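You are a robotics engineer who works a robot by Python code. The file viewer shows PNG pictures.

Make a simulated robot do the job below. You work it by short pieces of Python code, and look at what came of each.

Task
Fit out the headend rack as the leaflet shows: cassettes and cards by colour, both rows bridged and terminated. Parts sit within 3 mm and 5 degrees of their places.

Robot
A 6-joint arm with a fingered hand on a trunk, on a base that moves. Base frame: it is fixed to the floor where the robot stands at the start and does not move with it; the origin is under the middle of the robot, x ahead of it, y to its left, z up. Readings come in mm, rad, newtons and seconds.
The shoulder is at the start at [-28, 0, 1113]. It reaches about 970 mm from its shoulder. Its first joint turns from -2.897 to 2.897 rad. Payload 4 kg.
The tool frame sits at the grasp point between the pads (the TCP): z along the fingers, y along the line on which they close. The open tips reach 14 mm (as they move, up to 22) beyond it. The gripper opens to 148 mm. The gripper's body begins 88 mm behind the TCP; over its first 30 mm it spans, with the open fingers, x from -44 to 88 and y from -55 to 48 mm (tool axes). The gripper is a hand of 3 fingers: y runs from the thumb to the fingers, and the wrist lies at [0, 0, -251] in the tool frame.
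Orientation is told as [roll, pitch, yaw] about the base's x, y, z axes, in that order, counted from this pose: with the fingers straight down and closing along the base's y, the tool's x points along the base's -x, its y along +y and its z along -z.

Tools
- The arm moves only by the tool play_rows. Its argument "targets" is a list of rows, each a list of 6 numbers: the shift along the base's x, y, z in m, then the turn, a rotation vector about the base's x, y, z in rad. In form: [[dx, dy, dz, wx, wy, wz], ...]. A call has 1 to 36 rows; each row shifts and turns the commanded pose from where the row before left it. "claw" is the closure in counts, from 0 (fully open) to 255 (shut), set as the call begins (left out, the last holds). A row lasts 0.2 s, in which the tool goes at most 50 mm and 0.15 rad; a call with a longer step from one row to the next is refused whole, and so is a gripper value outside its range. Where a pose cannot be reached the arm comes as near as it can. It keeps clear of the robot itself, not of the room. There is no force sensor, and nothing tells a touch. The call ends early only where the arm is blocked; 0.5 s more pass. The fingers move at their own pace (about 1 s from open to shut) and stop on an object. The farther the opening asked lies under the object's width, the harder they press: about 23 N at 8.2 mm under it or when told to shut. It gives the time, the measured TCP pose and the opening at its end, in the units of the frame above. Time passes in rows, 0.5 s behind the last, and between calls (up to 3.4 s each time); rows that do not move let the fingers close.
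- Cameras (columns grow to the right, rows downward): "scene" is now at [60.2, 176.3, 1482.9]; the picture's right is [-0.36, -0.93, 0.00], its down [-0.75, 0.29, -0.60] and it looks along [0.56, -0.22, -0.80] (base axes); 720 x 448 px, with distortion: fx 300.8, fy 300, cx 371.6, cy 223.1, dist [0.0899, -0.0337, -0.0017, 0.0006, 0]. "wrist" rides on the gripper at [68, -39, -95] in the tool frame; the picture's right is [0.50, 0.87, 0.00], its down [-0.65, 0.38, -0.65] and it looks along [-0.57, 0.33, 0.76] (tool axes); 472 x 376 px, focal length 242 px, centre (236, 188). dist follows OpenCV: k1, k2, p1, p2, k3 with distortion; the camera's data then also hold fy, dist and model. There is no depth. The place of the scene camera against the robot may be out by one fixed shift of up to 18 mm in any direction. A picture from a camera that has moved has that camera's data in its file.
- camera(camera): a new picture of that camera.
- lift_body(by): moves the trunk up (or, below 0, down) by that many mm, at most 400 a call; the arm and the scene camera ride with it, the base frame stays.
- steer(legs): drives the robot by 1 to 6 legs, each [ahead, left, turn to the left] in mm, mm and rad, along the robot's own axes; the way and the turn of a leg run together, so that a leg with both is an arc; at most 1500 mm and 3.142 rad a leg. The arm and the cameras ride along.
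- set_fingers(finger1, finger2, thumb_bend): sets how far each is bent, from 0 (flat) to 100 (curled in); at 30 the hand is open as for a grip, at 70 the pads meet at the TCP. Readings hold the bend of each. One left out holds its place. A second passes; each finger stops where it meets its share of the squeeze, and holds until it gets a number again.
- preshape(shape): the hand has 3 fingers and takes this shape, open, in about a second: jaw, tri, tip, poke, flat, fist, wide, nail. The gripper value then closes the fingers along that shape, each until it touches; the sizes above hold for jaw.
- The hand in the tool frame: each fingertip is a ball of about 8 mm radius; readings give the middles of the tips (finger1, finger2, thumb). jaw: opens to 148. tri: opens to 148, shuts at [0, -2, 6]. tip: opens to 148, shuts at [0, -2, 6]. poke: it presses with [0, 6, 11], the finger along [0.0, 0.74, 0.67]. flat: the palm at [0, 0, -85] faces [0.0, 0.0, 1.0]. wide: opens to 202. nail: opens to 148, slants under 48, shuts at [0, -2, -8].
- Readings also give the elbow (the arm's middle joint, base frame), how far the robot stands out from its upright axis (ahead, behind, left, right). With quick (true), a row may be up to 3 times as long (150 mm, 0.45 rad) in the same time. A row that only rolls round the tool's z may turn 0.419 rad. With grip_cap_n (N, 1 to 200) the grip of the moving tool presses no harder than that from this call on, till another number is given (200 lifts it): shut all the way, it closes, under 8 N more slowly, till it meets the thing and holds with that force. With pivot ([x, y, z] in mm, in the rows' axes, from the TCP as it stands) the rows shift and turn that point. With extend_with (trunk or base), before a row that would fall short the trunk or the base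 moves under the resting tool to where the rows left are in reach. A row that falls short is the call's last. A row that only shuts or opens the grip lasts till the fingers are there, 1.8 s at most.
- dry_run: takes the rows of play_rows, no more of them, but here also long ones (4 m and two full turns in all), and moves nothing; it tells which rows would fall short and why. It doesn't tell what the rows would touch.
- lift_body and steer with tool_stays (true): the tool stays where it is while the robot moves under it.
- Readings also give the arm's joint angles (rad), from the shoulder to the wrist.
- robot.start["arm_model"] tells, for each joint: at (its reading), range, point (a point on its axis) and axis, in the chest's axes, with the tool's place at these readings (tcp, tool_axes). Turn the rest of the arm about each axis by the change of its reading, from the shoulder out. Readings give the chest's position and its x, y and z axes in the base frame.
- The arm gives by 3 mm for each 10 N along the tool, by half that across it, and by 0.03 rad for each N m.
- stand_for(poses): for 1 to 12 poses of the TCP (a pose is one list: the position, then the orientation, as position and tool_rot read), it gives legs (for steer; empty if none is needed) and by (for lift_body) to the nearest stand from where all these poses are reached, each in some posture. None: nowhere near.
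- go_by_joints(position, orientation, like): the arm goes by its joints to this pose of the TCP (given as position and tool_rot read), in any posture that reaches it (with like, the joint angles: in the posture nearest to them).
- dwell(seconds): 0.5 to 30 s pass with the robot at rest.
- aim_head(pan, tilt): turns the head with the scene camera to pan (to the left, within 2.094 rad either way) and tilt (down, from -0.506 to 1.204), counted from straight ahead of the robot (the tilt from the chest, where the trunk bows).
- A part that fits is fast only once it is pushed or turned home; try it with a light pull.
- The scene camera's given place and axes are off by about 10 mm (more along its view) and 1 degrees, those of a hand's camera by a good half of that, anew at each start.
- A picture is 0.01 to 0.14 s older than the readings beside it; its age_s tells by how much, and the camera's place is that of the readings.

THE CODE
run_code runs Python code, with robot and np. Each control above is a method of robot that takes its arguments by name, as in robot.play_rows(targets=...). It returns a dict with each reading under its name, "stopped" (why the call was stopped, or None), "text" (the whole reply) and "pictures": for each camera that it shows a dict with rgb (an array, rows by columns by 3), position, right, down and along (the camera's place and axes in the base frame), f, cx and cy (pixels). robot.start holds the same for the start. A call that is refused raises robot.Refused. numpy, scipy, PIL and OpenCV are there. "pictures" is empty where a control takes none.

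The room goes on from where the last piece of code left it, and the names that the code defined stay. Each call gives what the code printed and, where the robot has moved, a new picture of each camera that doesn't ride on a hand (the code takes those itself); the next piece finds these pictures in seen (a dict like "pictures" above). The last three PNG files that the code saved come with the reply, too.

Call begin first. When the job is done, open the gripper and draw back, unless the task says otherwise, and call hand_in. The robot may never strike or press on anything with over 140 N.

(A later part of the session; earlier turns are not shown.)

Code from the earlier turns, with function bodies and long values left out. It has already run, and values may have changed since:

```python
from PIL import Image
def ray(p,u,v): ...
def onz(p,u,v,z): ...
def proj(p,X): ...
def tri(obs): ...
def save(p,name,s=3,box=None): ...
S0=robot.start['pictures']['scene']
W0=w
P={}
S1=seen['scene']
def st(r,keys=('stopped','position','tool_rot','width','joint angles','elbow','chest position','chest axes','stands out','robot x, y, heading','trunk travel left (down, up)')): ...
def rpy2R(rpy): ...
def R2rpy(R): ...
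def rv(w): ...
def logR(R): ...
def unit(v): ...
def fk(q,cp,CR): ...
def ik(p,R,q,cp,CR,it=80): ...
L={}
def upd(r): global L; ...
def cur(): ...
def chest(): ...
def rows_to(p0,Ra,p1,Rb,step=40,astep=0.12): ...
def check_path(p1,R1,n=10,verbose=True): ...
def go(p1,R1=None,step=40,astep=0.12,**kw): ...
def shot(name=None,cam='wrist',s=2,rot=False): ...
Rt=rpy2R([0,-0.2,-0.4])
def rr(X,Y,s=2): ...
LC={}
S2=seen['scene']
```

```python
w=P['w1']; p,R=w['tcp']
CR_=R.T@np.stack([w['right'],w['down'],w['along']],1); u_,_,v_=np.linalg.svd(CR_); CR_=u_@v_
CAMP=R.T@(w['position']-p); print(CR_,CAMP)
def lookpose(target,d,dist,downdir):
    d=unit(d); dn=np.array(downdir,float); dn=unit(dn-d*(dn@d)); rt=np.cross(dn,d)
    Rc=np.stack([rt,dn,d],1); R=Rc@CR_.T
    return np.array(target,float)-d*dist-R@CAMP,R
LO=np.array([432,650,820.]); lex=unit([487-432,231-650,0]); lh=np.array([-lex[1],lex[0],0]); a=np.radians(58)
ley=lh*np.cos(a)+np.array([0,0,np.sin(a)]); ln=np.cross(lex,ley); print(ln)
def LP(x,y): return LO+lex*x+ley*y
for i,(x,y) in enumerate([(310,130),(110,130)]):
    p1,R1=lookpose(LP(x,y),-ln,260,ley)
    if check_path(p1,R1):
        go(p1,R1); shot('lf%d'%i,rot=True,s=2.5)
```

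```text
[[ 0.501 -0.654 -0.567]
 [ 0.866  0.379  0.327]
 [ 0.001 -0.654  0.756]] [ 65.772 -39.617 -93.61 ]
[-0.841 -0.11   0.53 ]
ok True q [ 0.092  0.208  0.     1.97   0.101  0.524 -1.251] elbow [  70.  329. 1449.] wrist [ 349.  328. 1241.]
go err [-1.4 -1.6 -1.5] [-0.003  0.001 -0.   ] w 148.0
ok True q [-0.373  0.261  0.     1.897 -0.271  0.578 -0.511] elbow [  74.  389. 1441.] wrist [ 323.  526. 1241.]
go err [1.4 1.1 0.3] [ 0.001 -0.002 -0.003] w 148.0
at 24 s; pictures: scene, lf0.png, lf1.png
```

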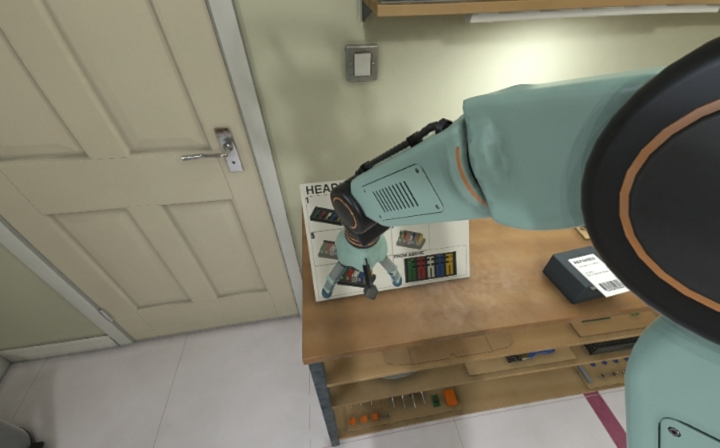

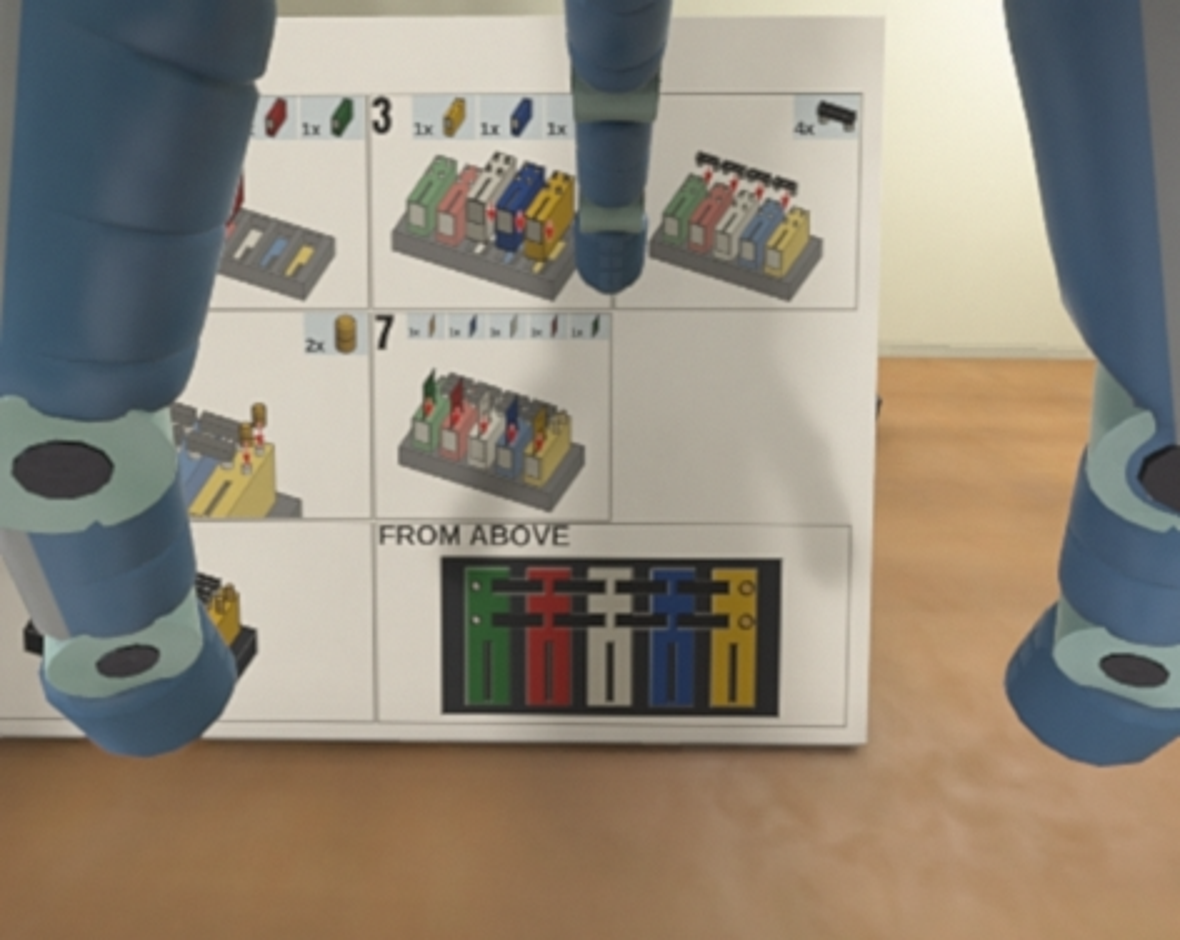

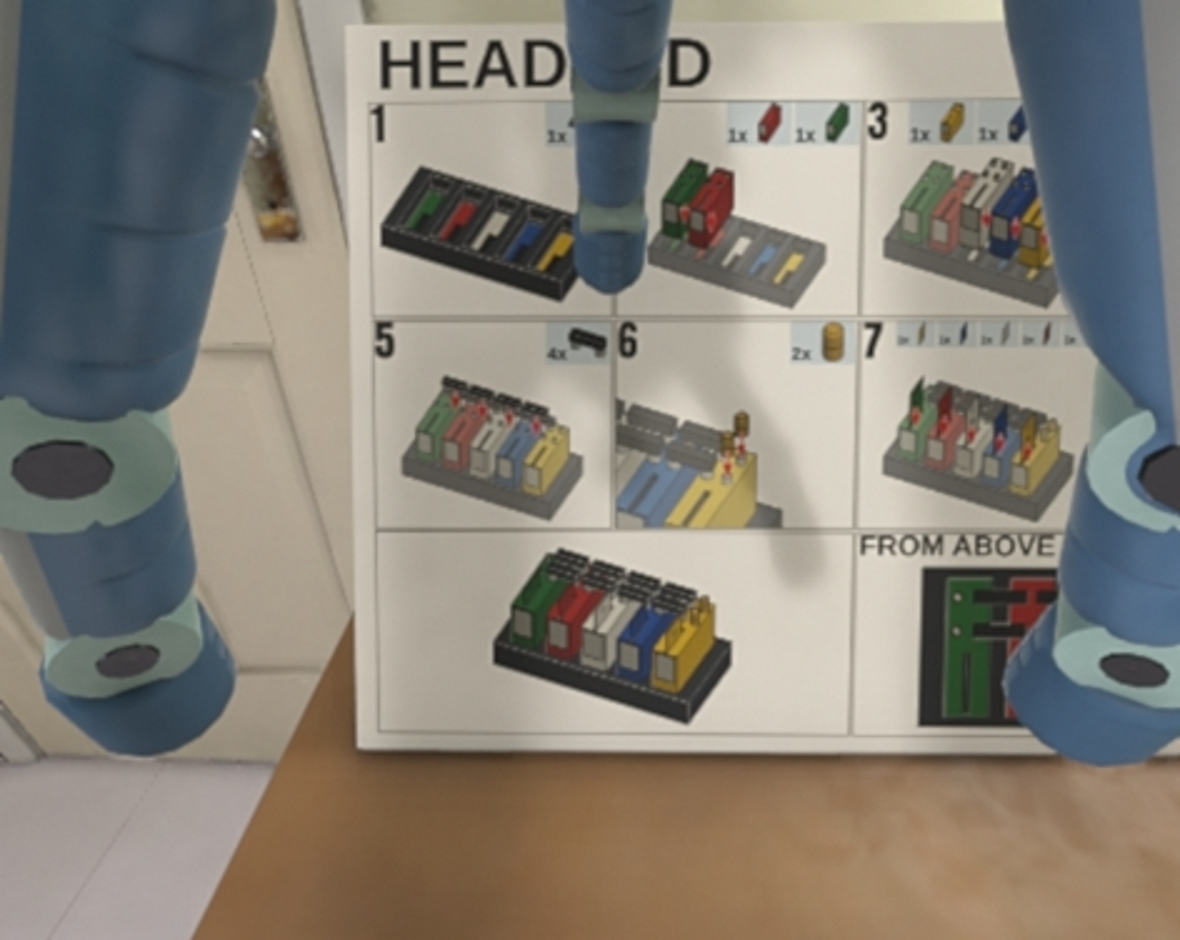

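```python
pts=[]
for a,b in (((367,95),(862,101)),((376,721),(851,735)),((373,519),(854,530)),((443,558),(921,569)),((443,714),(919,725))):
    X,e=tri([(P['lf0'],*rr(*a,2.5)),(P['lf1'],*rr(*b,2.5))]); print(X,e,(X-LO)@np.stack([lex,ley,ln],1))
```

```text
[ 596.016  450.472 1065.295] [array([-0.1, -0.3]), array([-0.1,  0.3])] [219.178 280.437  14.098]
[467.785 434.344 837.132] [array([ 0.3, -1.9]), array([0.2, 1.9])] [218.479  18.457   2.792]
[510.662 439.743 912.978] [array([ 0.1, -1.3]), array([-0. ,  1.3])] [218.706 105.679   6.336]
[507.106 409.977 897.866] [array([ 0.1, -1.4]), array([0. , 1.4])] [247.756  88.942   4.603]
[473.189 405.941 840.492] [array([ 0.1, -1.3]), array([0.2, 1.3])] [247.344  22.187   3.164]
at 24 s; pictures: none, as the robot has not moved
```

```python
a=np.radians(60.5);LO=LO+2*ln
ley=lh*np.cos(a)+np.array([0,0,np.sin(a)]); ln=np.cross(lex,ley)
upd(robot.set_fingers(finger1=15,finger2=80,thumb_bend=15)); print(L['fingertips'])
tips=np.array(L['fingertips']); print((tips-CAMP)@CR_[:,2])
for i,(x,y) in enumerate([(65,190),(165,190),(265,190)]):
    p1,R1=lookpose(LP(x,y),-ln,180,ley)
    if check_path(p1,R1):
        go(p1,R1); shot('lg%d'%i,rot=True,s=3)
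```

```text
[[86.0, 49.2, -4.1], [-26.3, 16.3, 10.1], [-0.2, -99.7, -3.7]]
[ 85.261 148.895  85.736]
ok True q [-0.405  0.458  0.     1.539 -0.271  0.705 -0.509] elbow [ 125.  424. 1400.] wrist [ 396.  581. 1249.]
go err [0.9 0.5 0.5] [ 0.001  0.007 -0.002] w 157.8
ok True q [-0.219  0.386  0.     1.649 -0.152  0.631 -0.763] elbow [ 119.  383. 1415.] wrist [ 409.  482. 1249.]
go err [-1.1  0.9 -1.4] [ 0.003 -0.003  0.   ] w 159.3
ok True q [-0.019  0.365  0.     1.68   0.006  0.608 -1.068] elbow [ 120.  347. 1419.] wrist [ 422.  382. 1249.]
go err [-1.2 -1.8 -0.3] [-0.003 -0.003  0.002] w 159.3
at 29 s; pictures: scene, lg0.png, lg1.png, lg2.png
```

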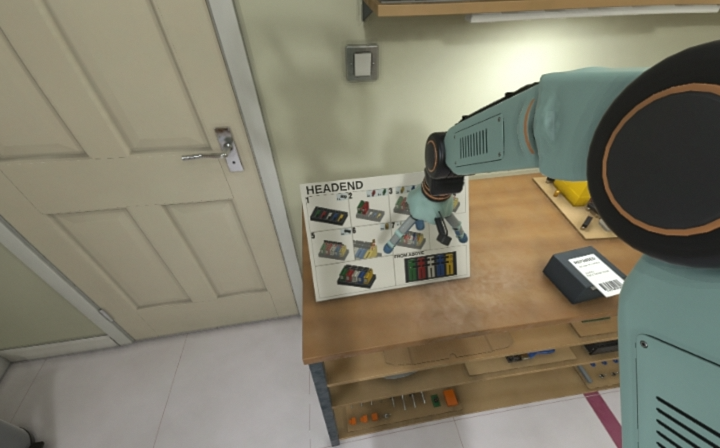

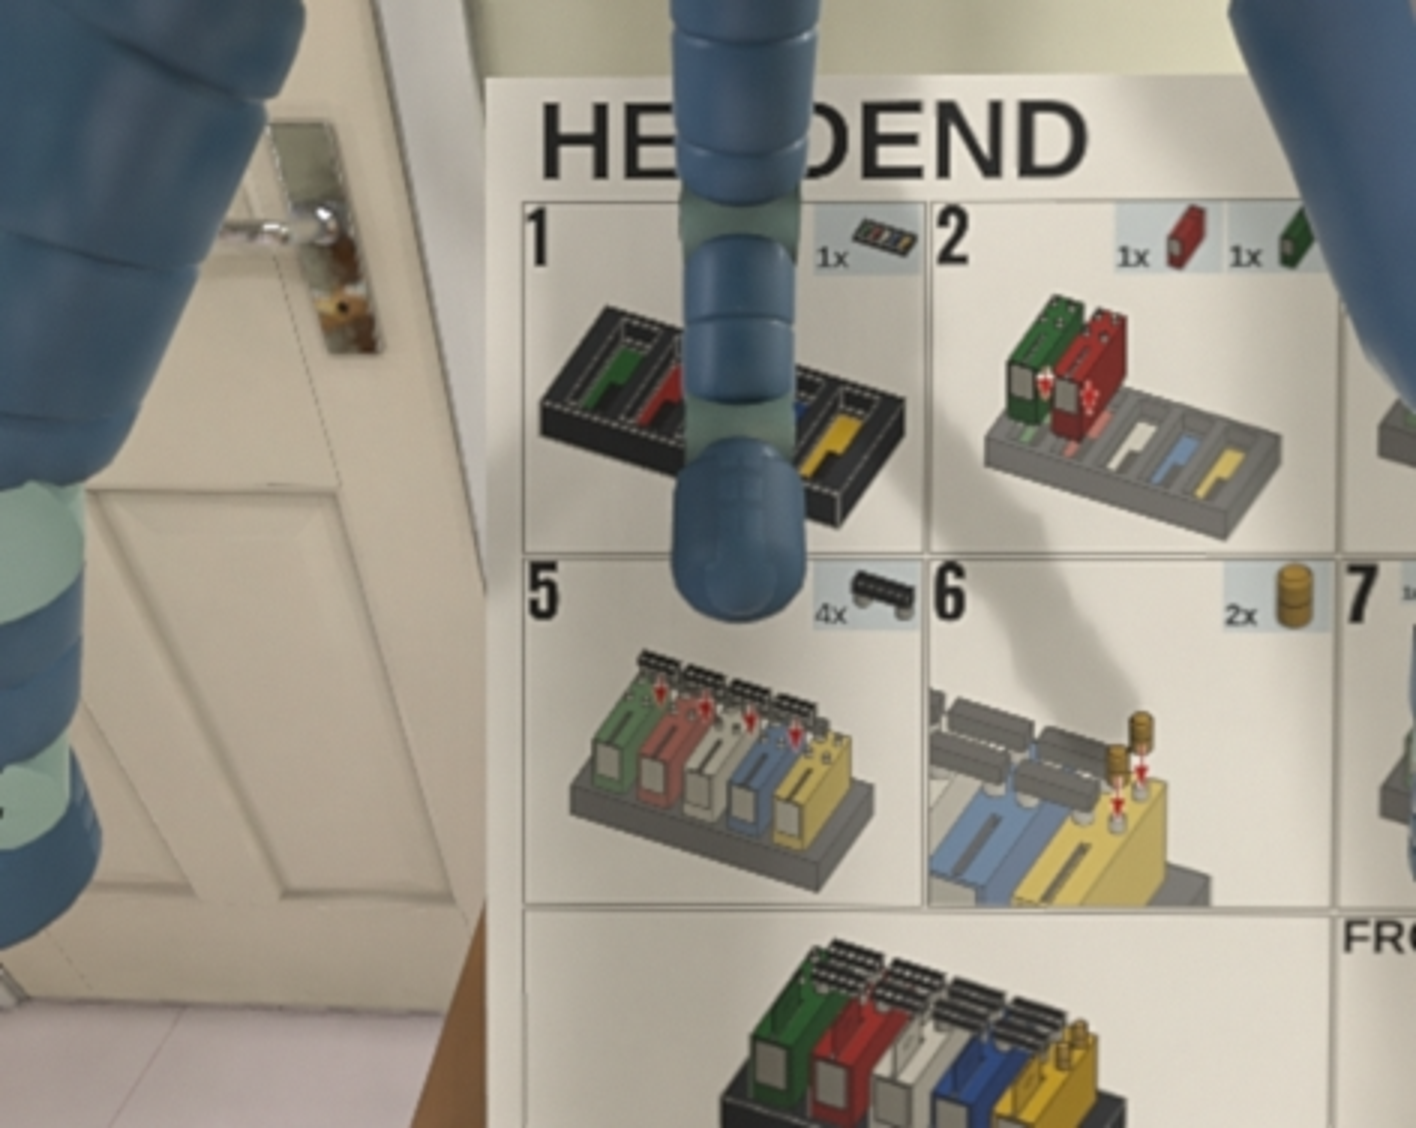

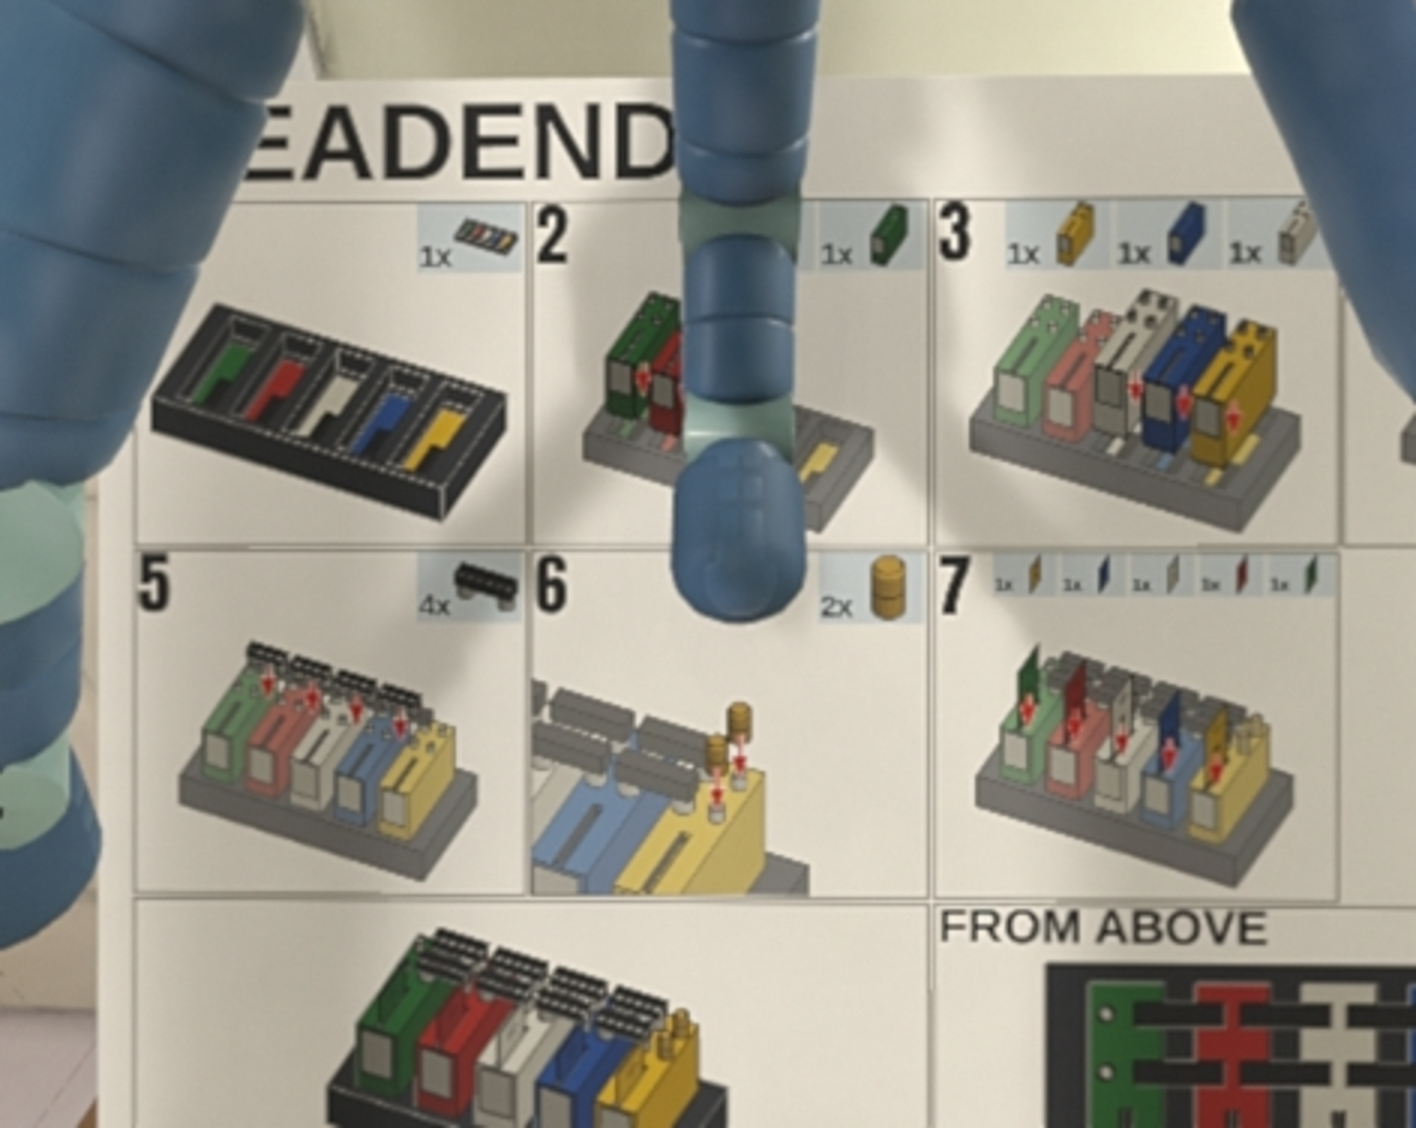

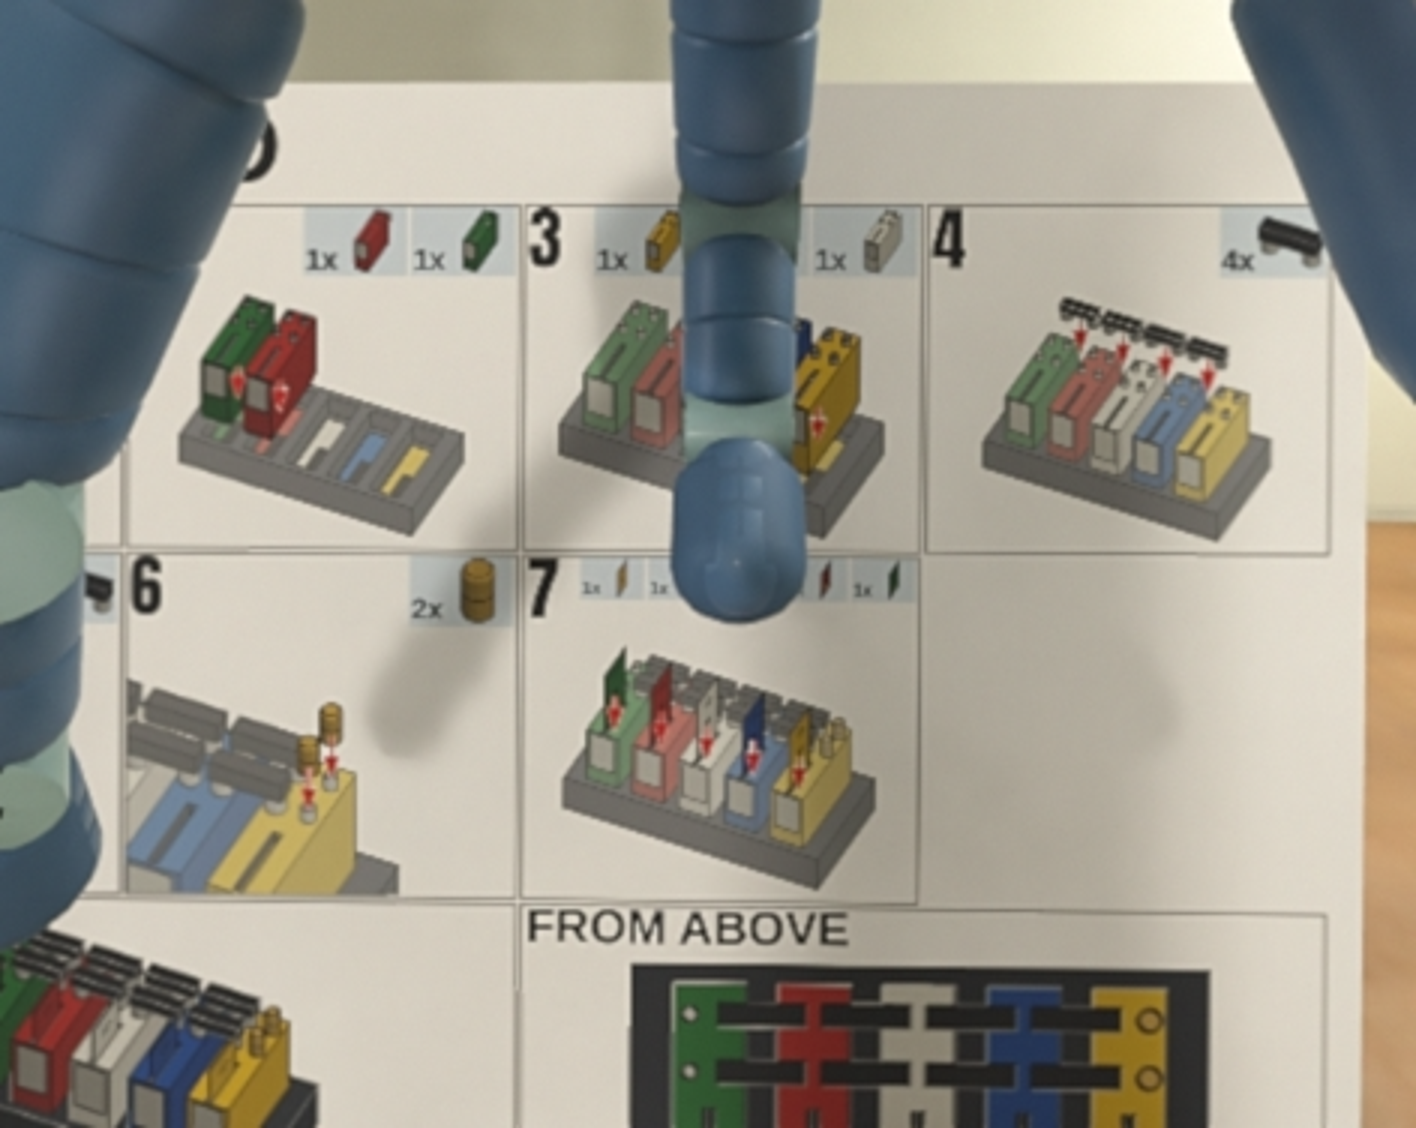

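```python
for i,(x,y) in enumerate([(315,125),(265,170),(120,125)]):
    p1,R1=lookpose(LP(x,y),-ln,172,ley)
    if check_path(p1,R1):
        go(p1,R1); w=shot('lh%d'%i,rot=True,s=1)
        im=Image.fromarray(w['rgb']).rotate(180).crop((116,196,376,376)); im.resize((1560,1080),Image.BICUBIC).save('lh%d.png'%i)
p1,R1=lookpose(LP(220,170),-ln,300,ley); go(p1,R1)
```

```text
ok True q [ 0.088  0.409  0.     1.814  0.128  0.436 -1.273] elbow [ 135.  330. 1409.] wrist [ 403.  330. 1188.]
go err [1.4 0.5 1.2] [-0.003 -0.003  0.002] w 159.3
ok True q [-0.018  0.388  0.     1.712  0.008  0.553 -1.07 ] elbow [ 127.  348. 1414.] wrist [ 419.  382. 1227.]
go err [0.5 0.7 1.3] [ 0.004  0.007 -0.002] w 159.3
ok True q [-0.313  0.446  0.     1.757 -0.289  0.484 -0.544] elbow [ 130.  406. 1402.] wrist [ 378.  523. 1188.]
go err [-1.4 -0.6 -1.5] [ 0.001 -0.003 -0.   ] w 159.3
go err [-0.   1.1  1.6] [0.    0.002 0.001] w 159.3
at 33 s; pictures: scene, lh0.png, lh1.png, lh2.png
```

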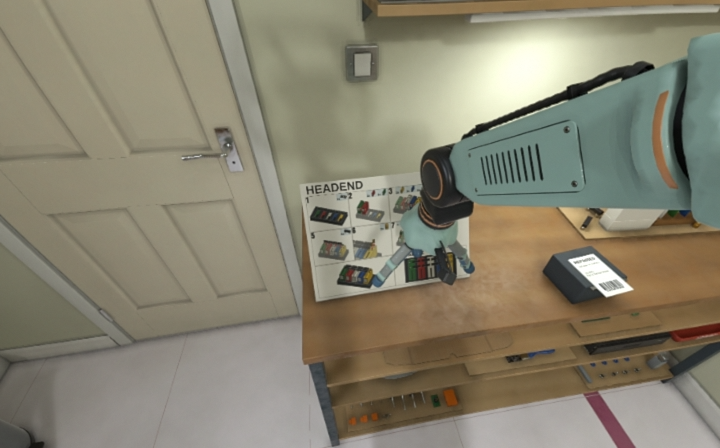

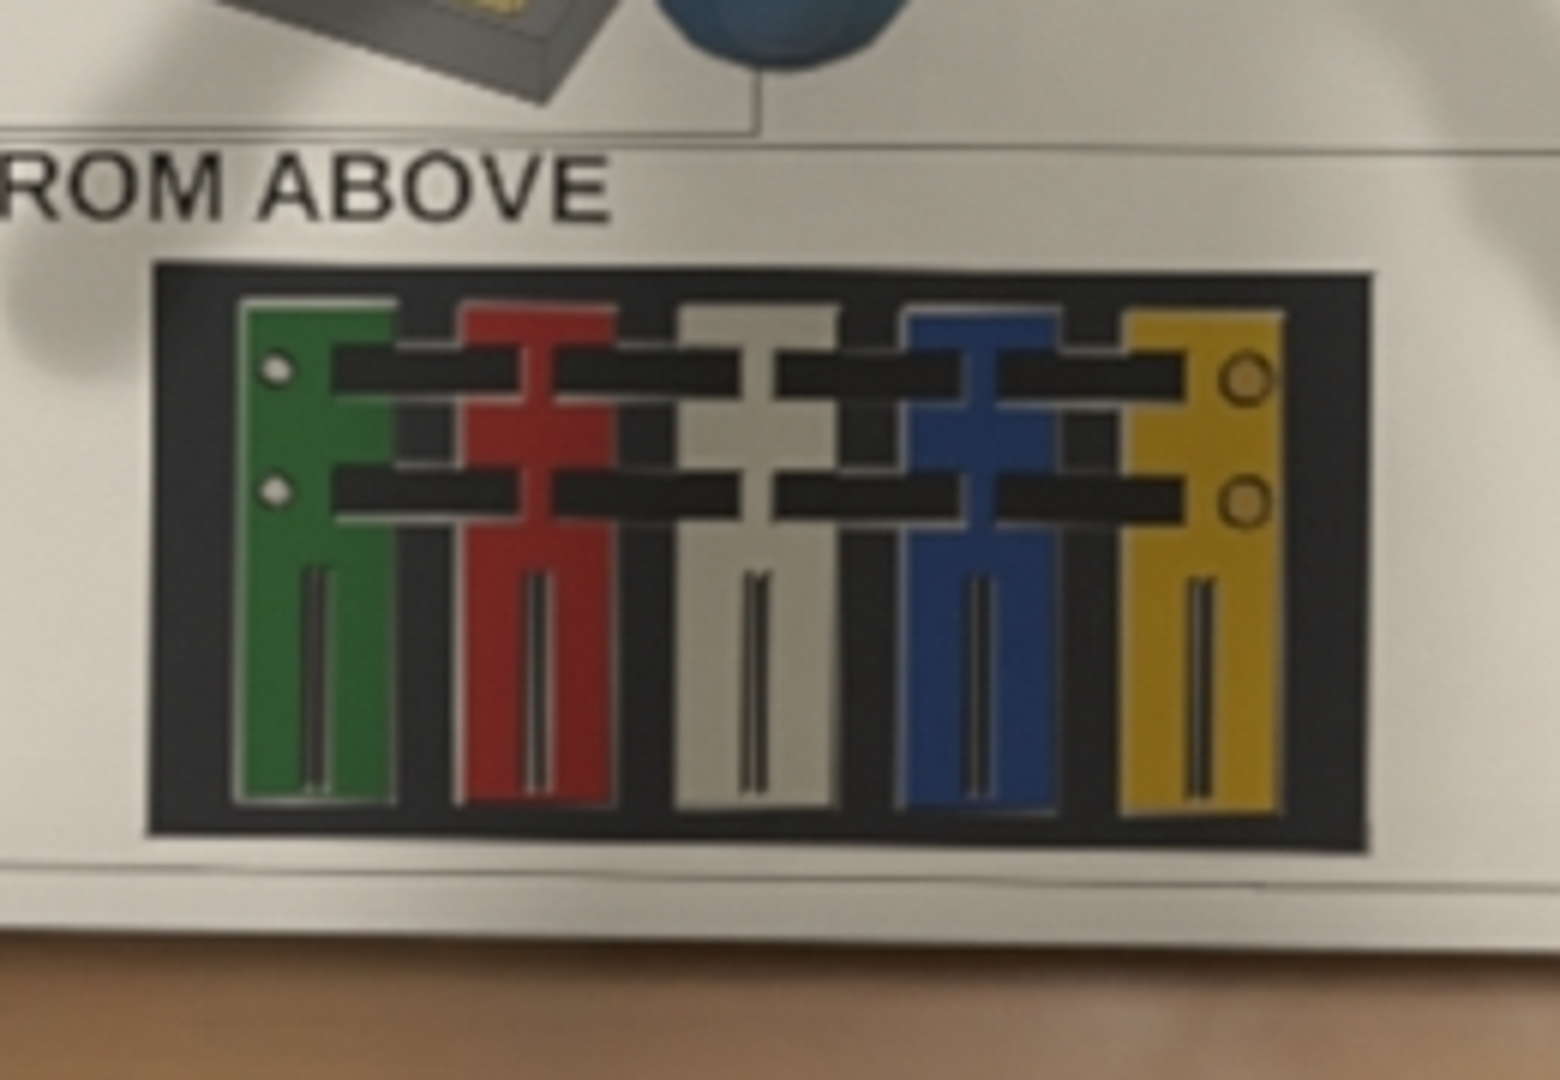

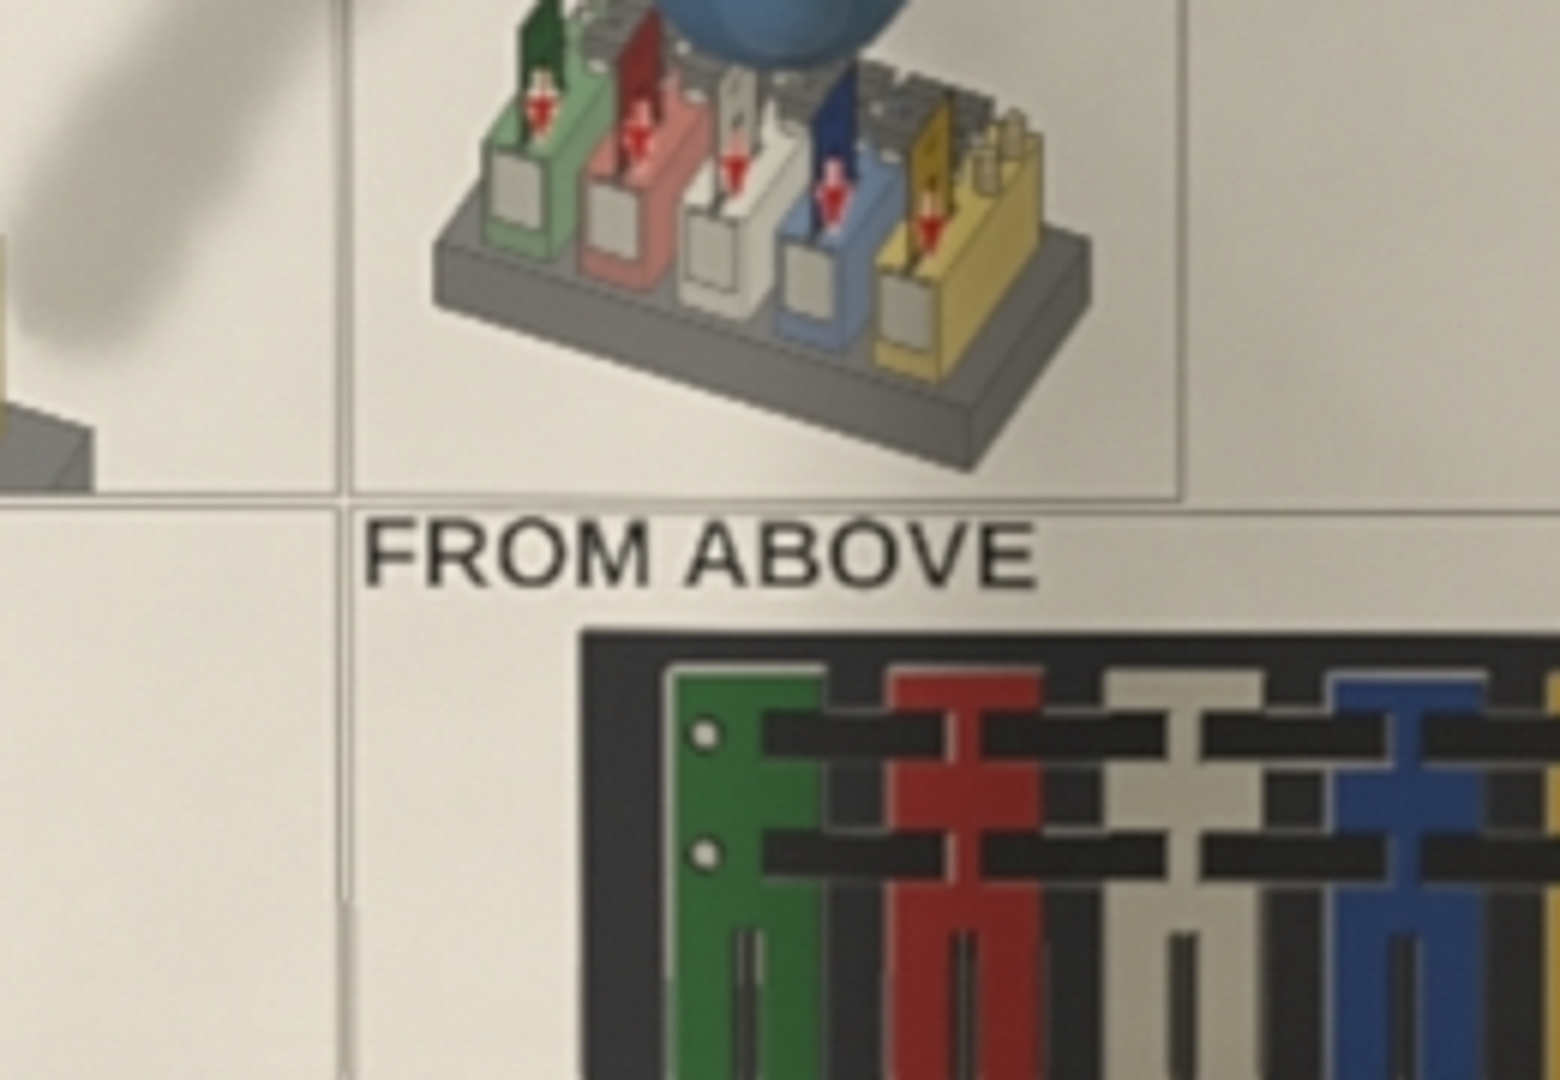

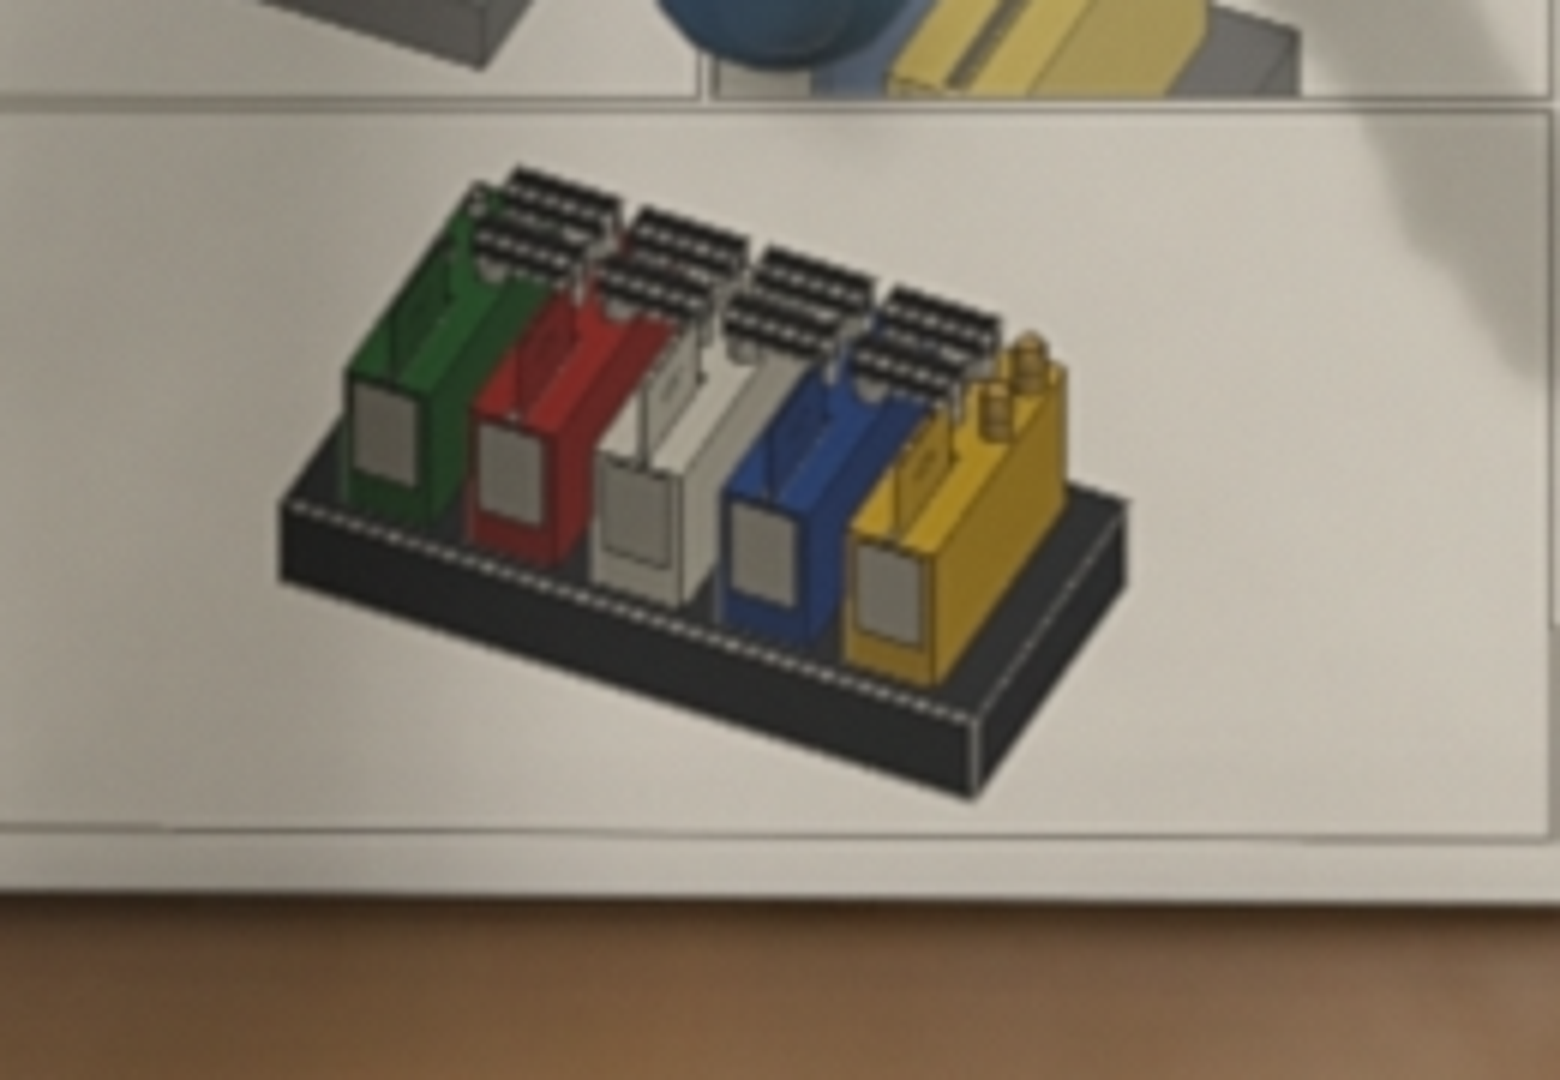

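```python
def base():
    x,y,h=L['robot x, y, heading']; return np.array([x,y,0.]),rv([0,0,h])
def B2W(v): o,R=base(); return o+R@np.array(v,float)
upd(robot.preshape(shape='jaw'))
h=L['robot x, y, heading'][2]
for pos,yaw in (([330,-150,1120],-0.5),([200,-330,1120],-1.0),([20,-380,1120],-1.4)):
    R1=rpy2R([0,0,h+yaw])
    if check_path(B2W(pos),R1): go(B2W(pos),R1); print(L['stands out'])
upd(robot.lift_body(by=50)); st(L)
upd(robot.aim_head(pan=0,tilt=1.2))
w=shot('w2')
```

```text
ok True q [ 0.433 -0.077  0.     1.95   0.067  1.136 -1.531] elbow [ -31.  326. 1482.] wrist [ 277.  212. 1371.]
go err [ 1.3 -2.5 -1. ] [ 0.002 -0.003  0.004] w 147.3
[422.0, 287.0, 346.0, 260.0]
ok True q [ 1.045  0.008  0.     1.915  0.138  1.148 -1.671] elbow [ -17.  295. 1478.] wrist [ 166.   20. 1371.]
go err [ 0.8 -0.8  1.6] [ 0.001 -0.003 -0.004] w 147.3
[287.0, 287.0, 346.0, 385.0]
ok True q [ 1.538  0.025  0.     1.973  0.16   1.143 -1.779] elbow [ -35.  281. 1480.] wrist [  -8.  -48. 1371.]
go err [-0.5 -0.4 -0.5] [0.001 0.008 0.005] w 147.3
[260.0, 287.0, 346.0, 454.0]
  stopped None
  position [-11.3, -47.0, 1169.2]
  tool_rot [-0.004, 0.001, -1.298]
  width 147.3
  joint angles [1.543, 0.031, 0.0, 1.986, 0.086, 1.124, -1.758]
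  elbow [-41.0, 277.5, 1534.9]
  chest position [-108.1, 322.5, 1165.0]
  chest axes [[0.9923, 0.0953, -0.0791], [-0.0956, 0.9954, 0.0], [0.0787, 0.0075, 0.9969]]
  stands out [260.0, 260.0, 346.0, 452.0]
  robot x, y, heading [-65.8, 328.5, 0.099]
  trunk travel left (down, up) [-311.0, 6.0]
at 42 s; pictures: scene, w2.png
```

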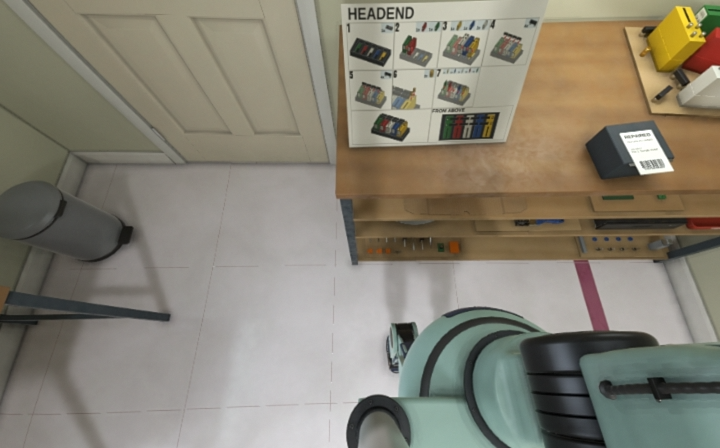

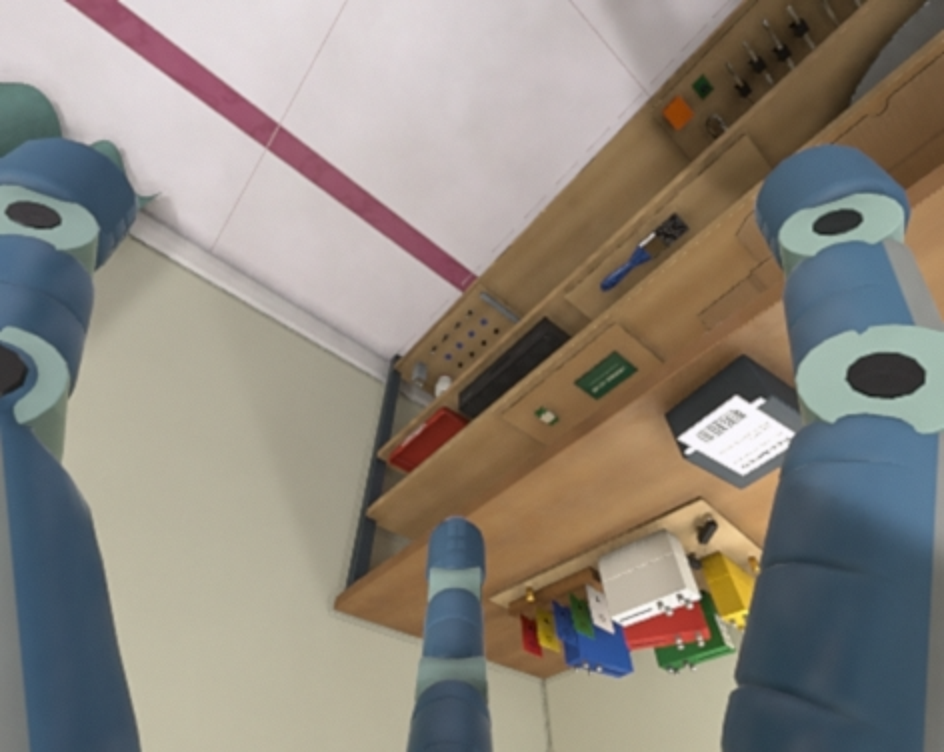

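```python
S3=seen['scene']; save(S3,'a.png',2.5)
BA=0.099; RB=rv([0,0,BA])
def W2U(X): return np.array(X,float)@RB
def U2W(X): return np.array(X,float)@RB.T
X,e=tri([(S0,175/3,1302/3),(S3,335.5,194.5),(S2,304,358.5)]); print(W2U(X),e)
X,e=tri([(S0,1227/3,552/3),(W0,220,255.5),(S1,1263/2.5,721/2.5),(P['w2'],701/2,500/2)]); print('trayFL',W2U(X),e)
X,e=tri([(S0,1582/3,437/3),(S1,1668/2.5,715/2.5),(P['w2'],491/2,600/2)]); print('trayFR',W2U(X),e)
for uv in ((335.5,194.5),(500,192),(700,189)): print(W2U(onz(S3,*uv,820)))
print('leg',W2U(onz(S3,355,265,0)),W2U(onz(S3,667,263,0)))
print(W2U(onz(P['w2'],336/2,608/2,820)),W2U(onz(W0,140/2,232/2,820)),W2U(onz(W0,780/2,460/2,820)))
print('base',W2U(base()[0]))
```

```text
[346.045 628.87  836.123] [array([ 0.2, -0.2]), array([ 0.9, -0.7]), array([-1.1,  1.1])]
trayFL [ 596.269 -224.733  828.819] [array([ 1.8, -2.3]), array([ 1.4, -3.1]), array([ 2.6, -1.6]), array([ 3.3, -2.7])]
trayFR [ 561.151 -651.611  832.742] [array([ 3.3, -1.8]), array([ 5.6, -0.4]), array([ 3.9, -4.2])]
[352.236 633.141 820.   ]
[356.765 216.951 820.   ]
[ 358.844 -255.262  820.   ]
leg [363.099 625.703   0.   ] [ 377.558 -897.575    0.   ]
[ 373.233 -942.413  820.   ] [ 374.638 -560.98   820.   ] [374.073  91.005 820.   ]
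base [-33.009 333.395   0.   ]
at 42 s; pictures: a.png
```

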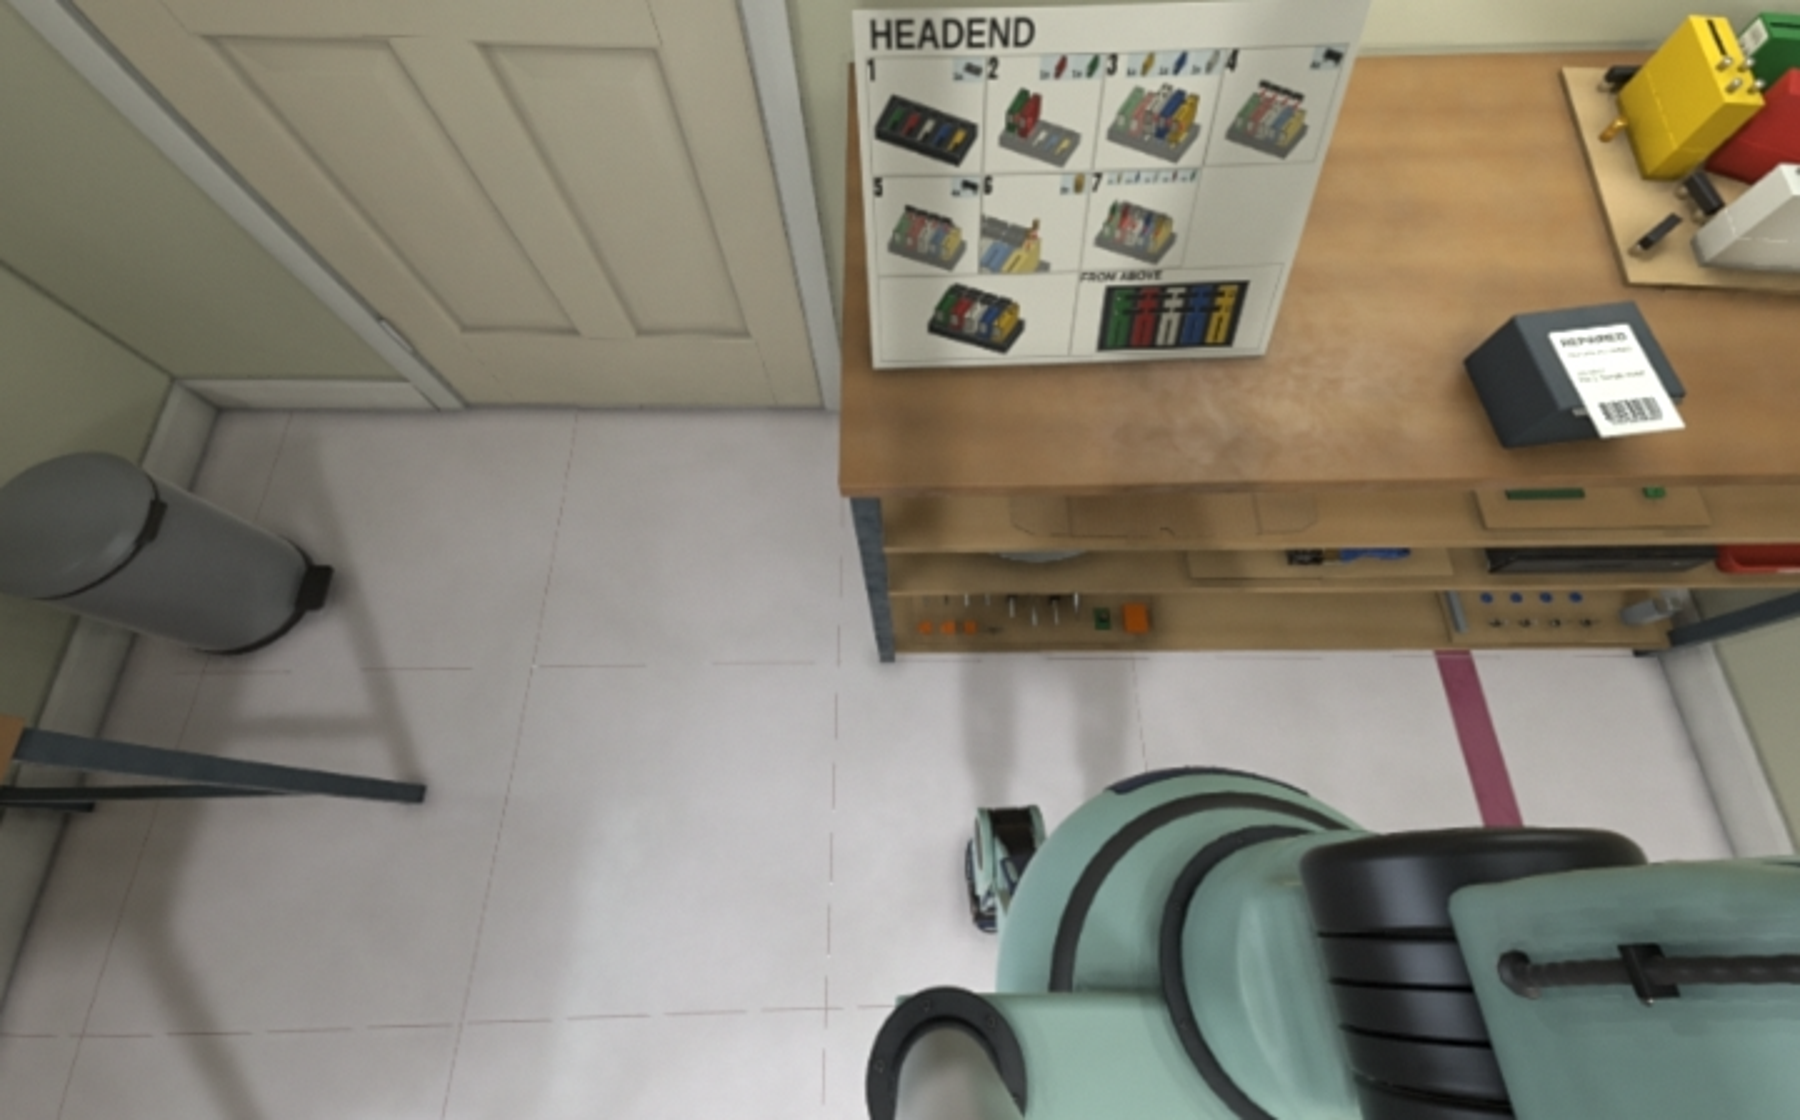

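```python
def drive_to(u,v,hd=0.0,**kw):
    o,R=base(); d=R.T@(U2W([u,v,0])-o); dh=BA+hd-L['robot x, y, heading'][2]
    r=upd(robot.steer(legs=[[float(d[0]),float(d[1]),float(dh)]],**kw)); print('base now',W2U(base()[0]).round(1),round(L['robot x, y, heading'][2]-BA,3)); return r
for pos,yaw in (([200,-330,1150],-1.0),([330,-100,1150],-0.5)):
    R1=rpy2R([0,0,h+yaw])
    if check_path(B2W(pos),R1): go(B2W(pos),R1)
drive_to(20,-400); drive_to(62,-400)
upd(robot.aim_head(pan=-0.3,tilt=0.75)); st(L)
w=shot('w3',rot=True)
```

```text
ok True q [ 1.043  0.039  0.     1.992  0.079  1.071 -1.654] elbow [ -15.  286. 1533.] wrist [ 166.   20. 1401.]
go err [ 0.1 -1.2 -2.1] [-0.003  0.004 -0.003] w 147.3
ok True q [ 0.294 -0.086  0.     2.097  0.027  1.054 -1.381] elbow [ -40.  328. 1538.] wrist [ 273.  262. 1401.]
go err [ 1.1 -0.1  2.9] [0.    0.003 0.004] w 147.3
base now [  15.5 -395.4    0. ] -0.009
base now [  63.3 -405.4    0. ] 0.004
  stopped None
  position [443.6, -457.0, 1151.9]
  tool_rot [0.002, 0.001, -0.391]
  width 147.3
  joint angles [0.297, -0.086, 0.0, 2.086, 0.03, 1.066, -1.388]
  elbow [127.8, -393.1, 1539.2]
  chest position [61.6, -397.7, 1165.1]
  chest axes [[0.9914, 0.1036, -0.0805], [-0.104, 0.9946, 0.0], [0.08, 0.0084, 0.9968]]
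  stands out [423.0, 260.0, 355.0, 260.0]
  robot x, y, heading [103.3, -397.2, 0.103]
  trunk travel left (down, up) [-310.0, 7.0]
at 55 s; pictures: scene, w3.png
```

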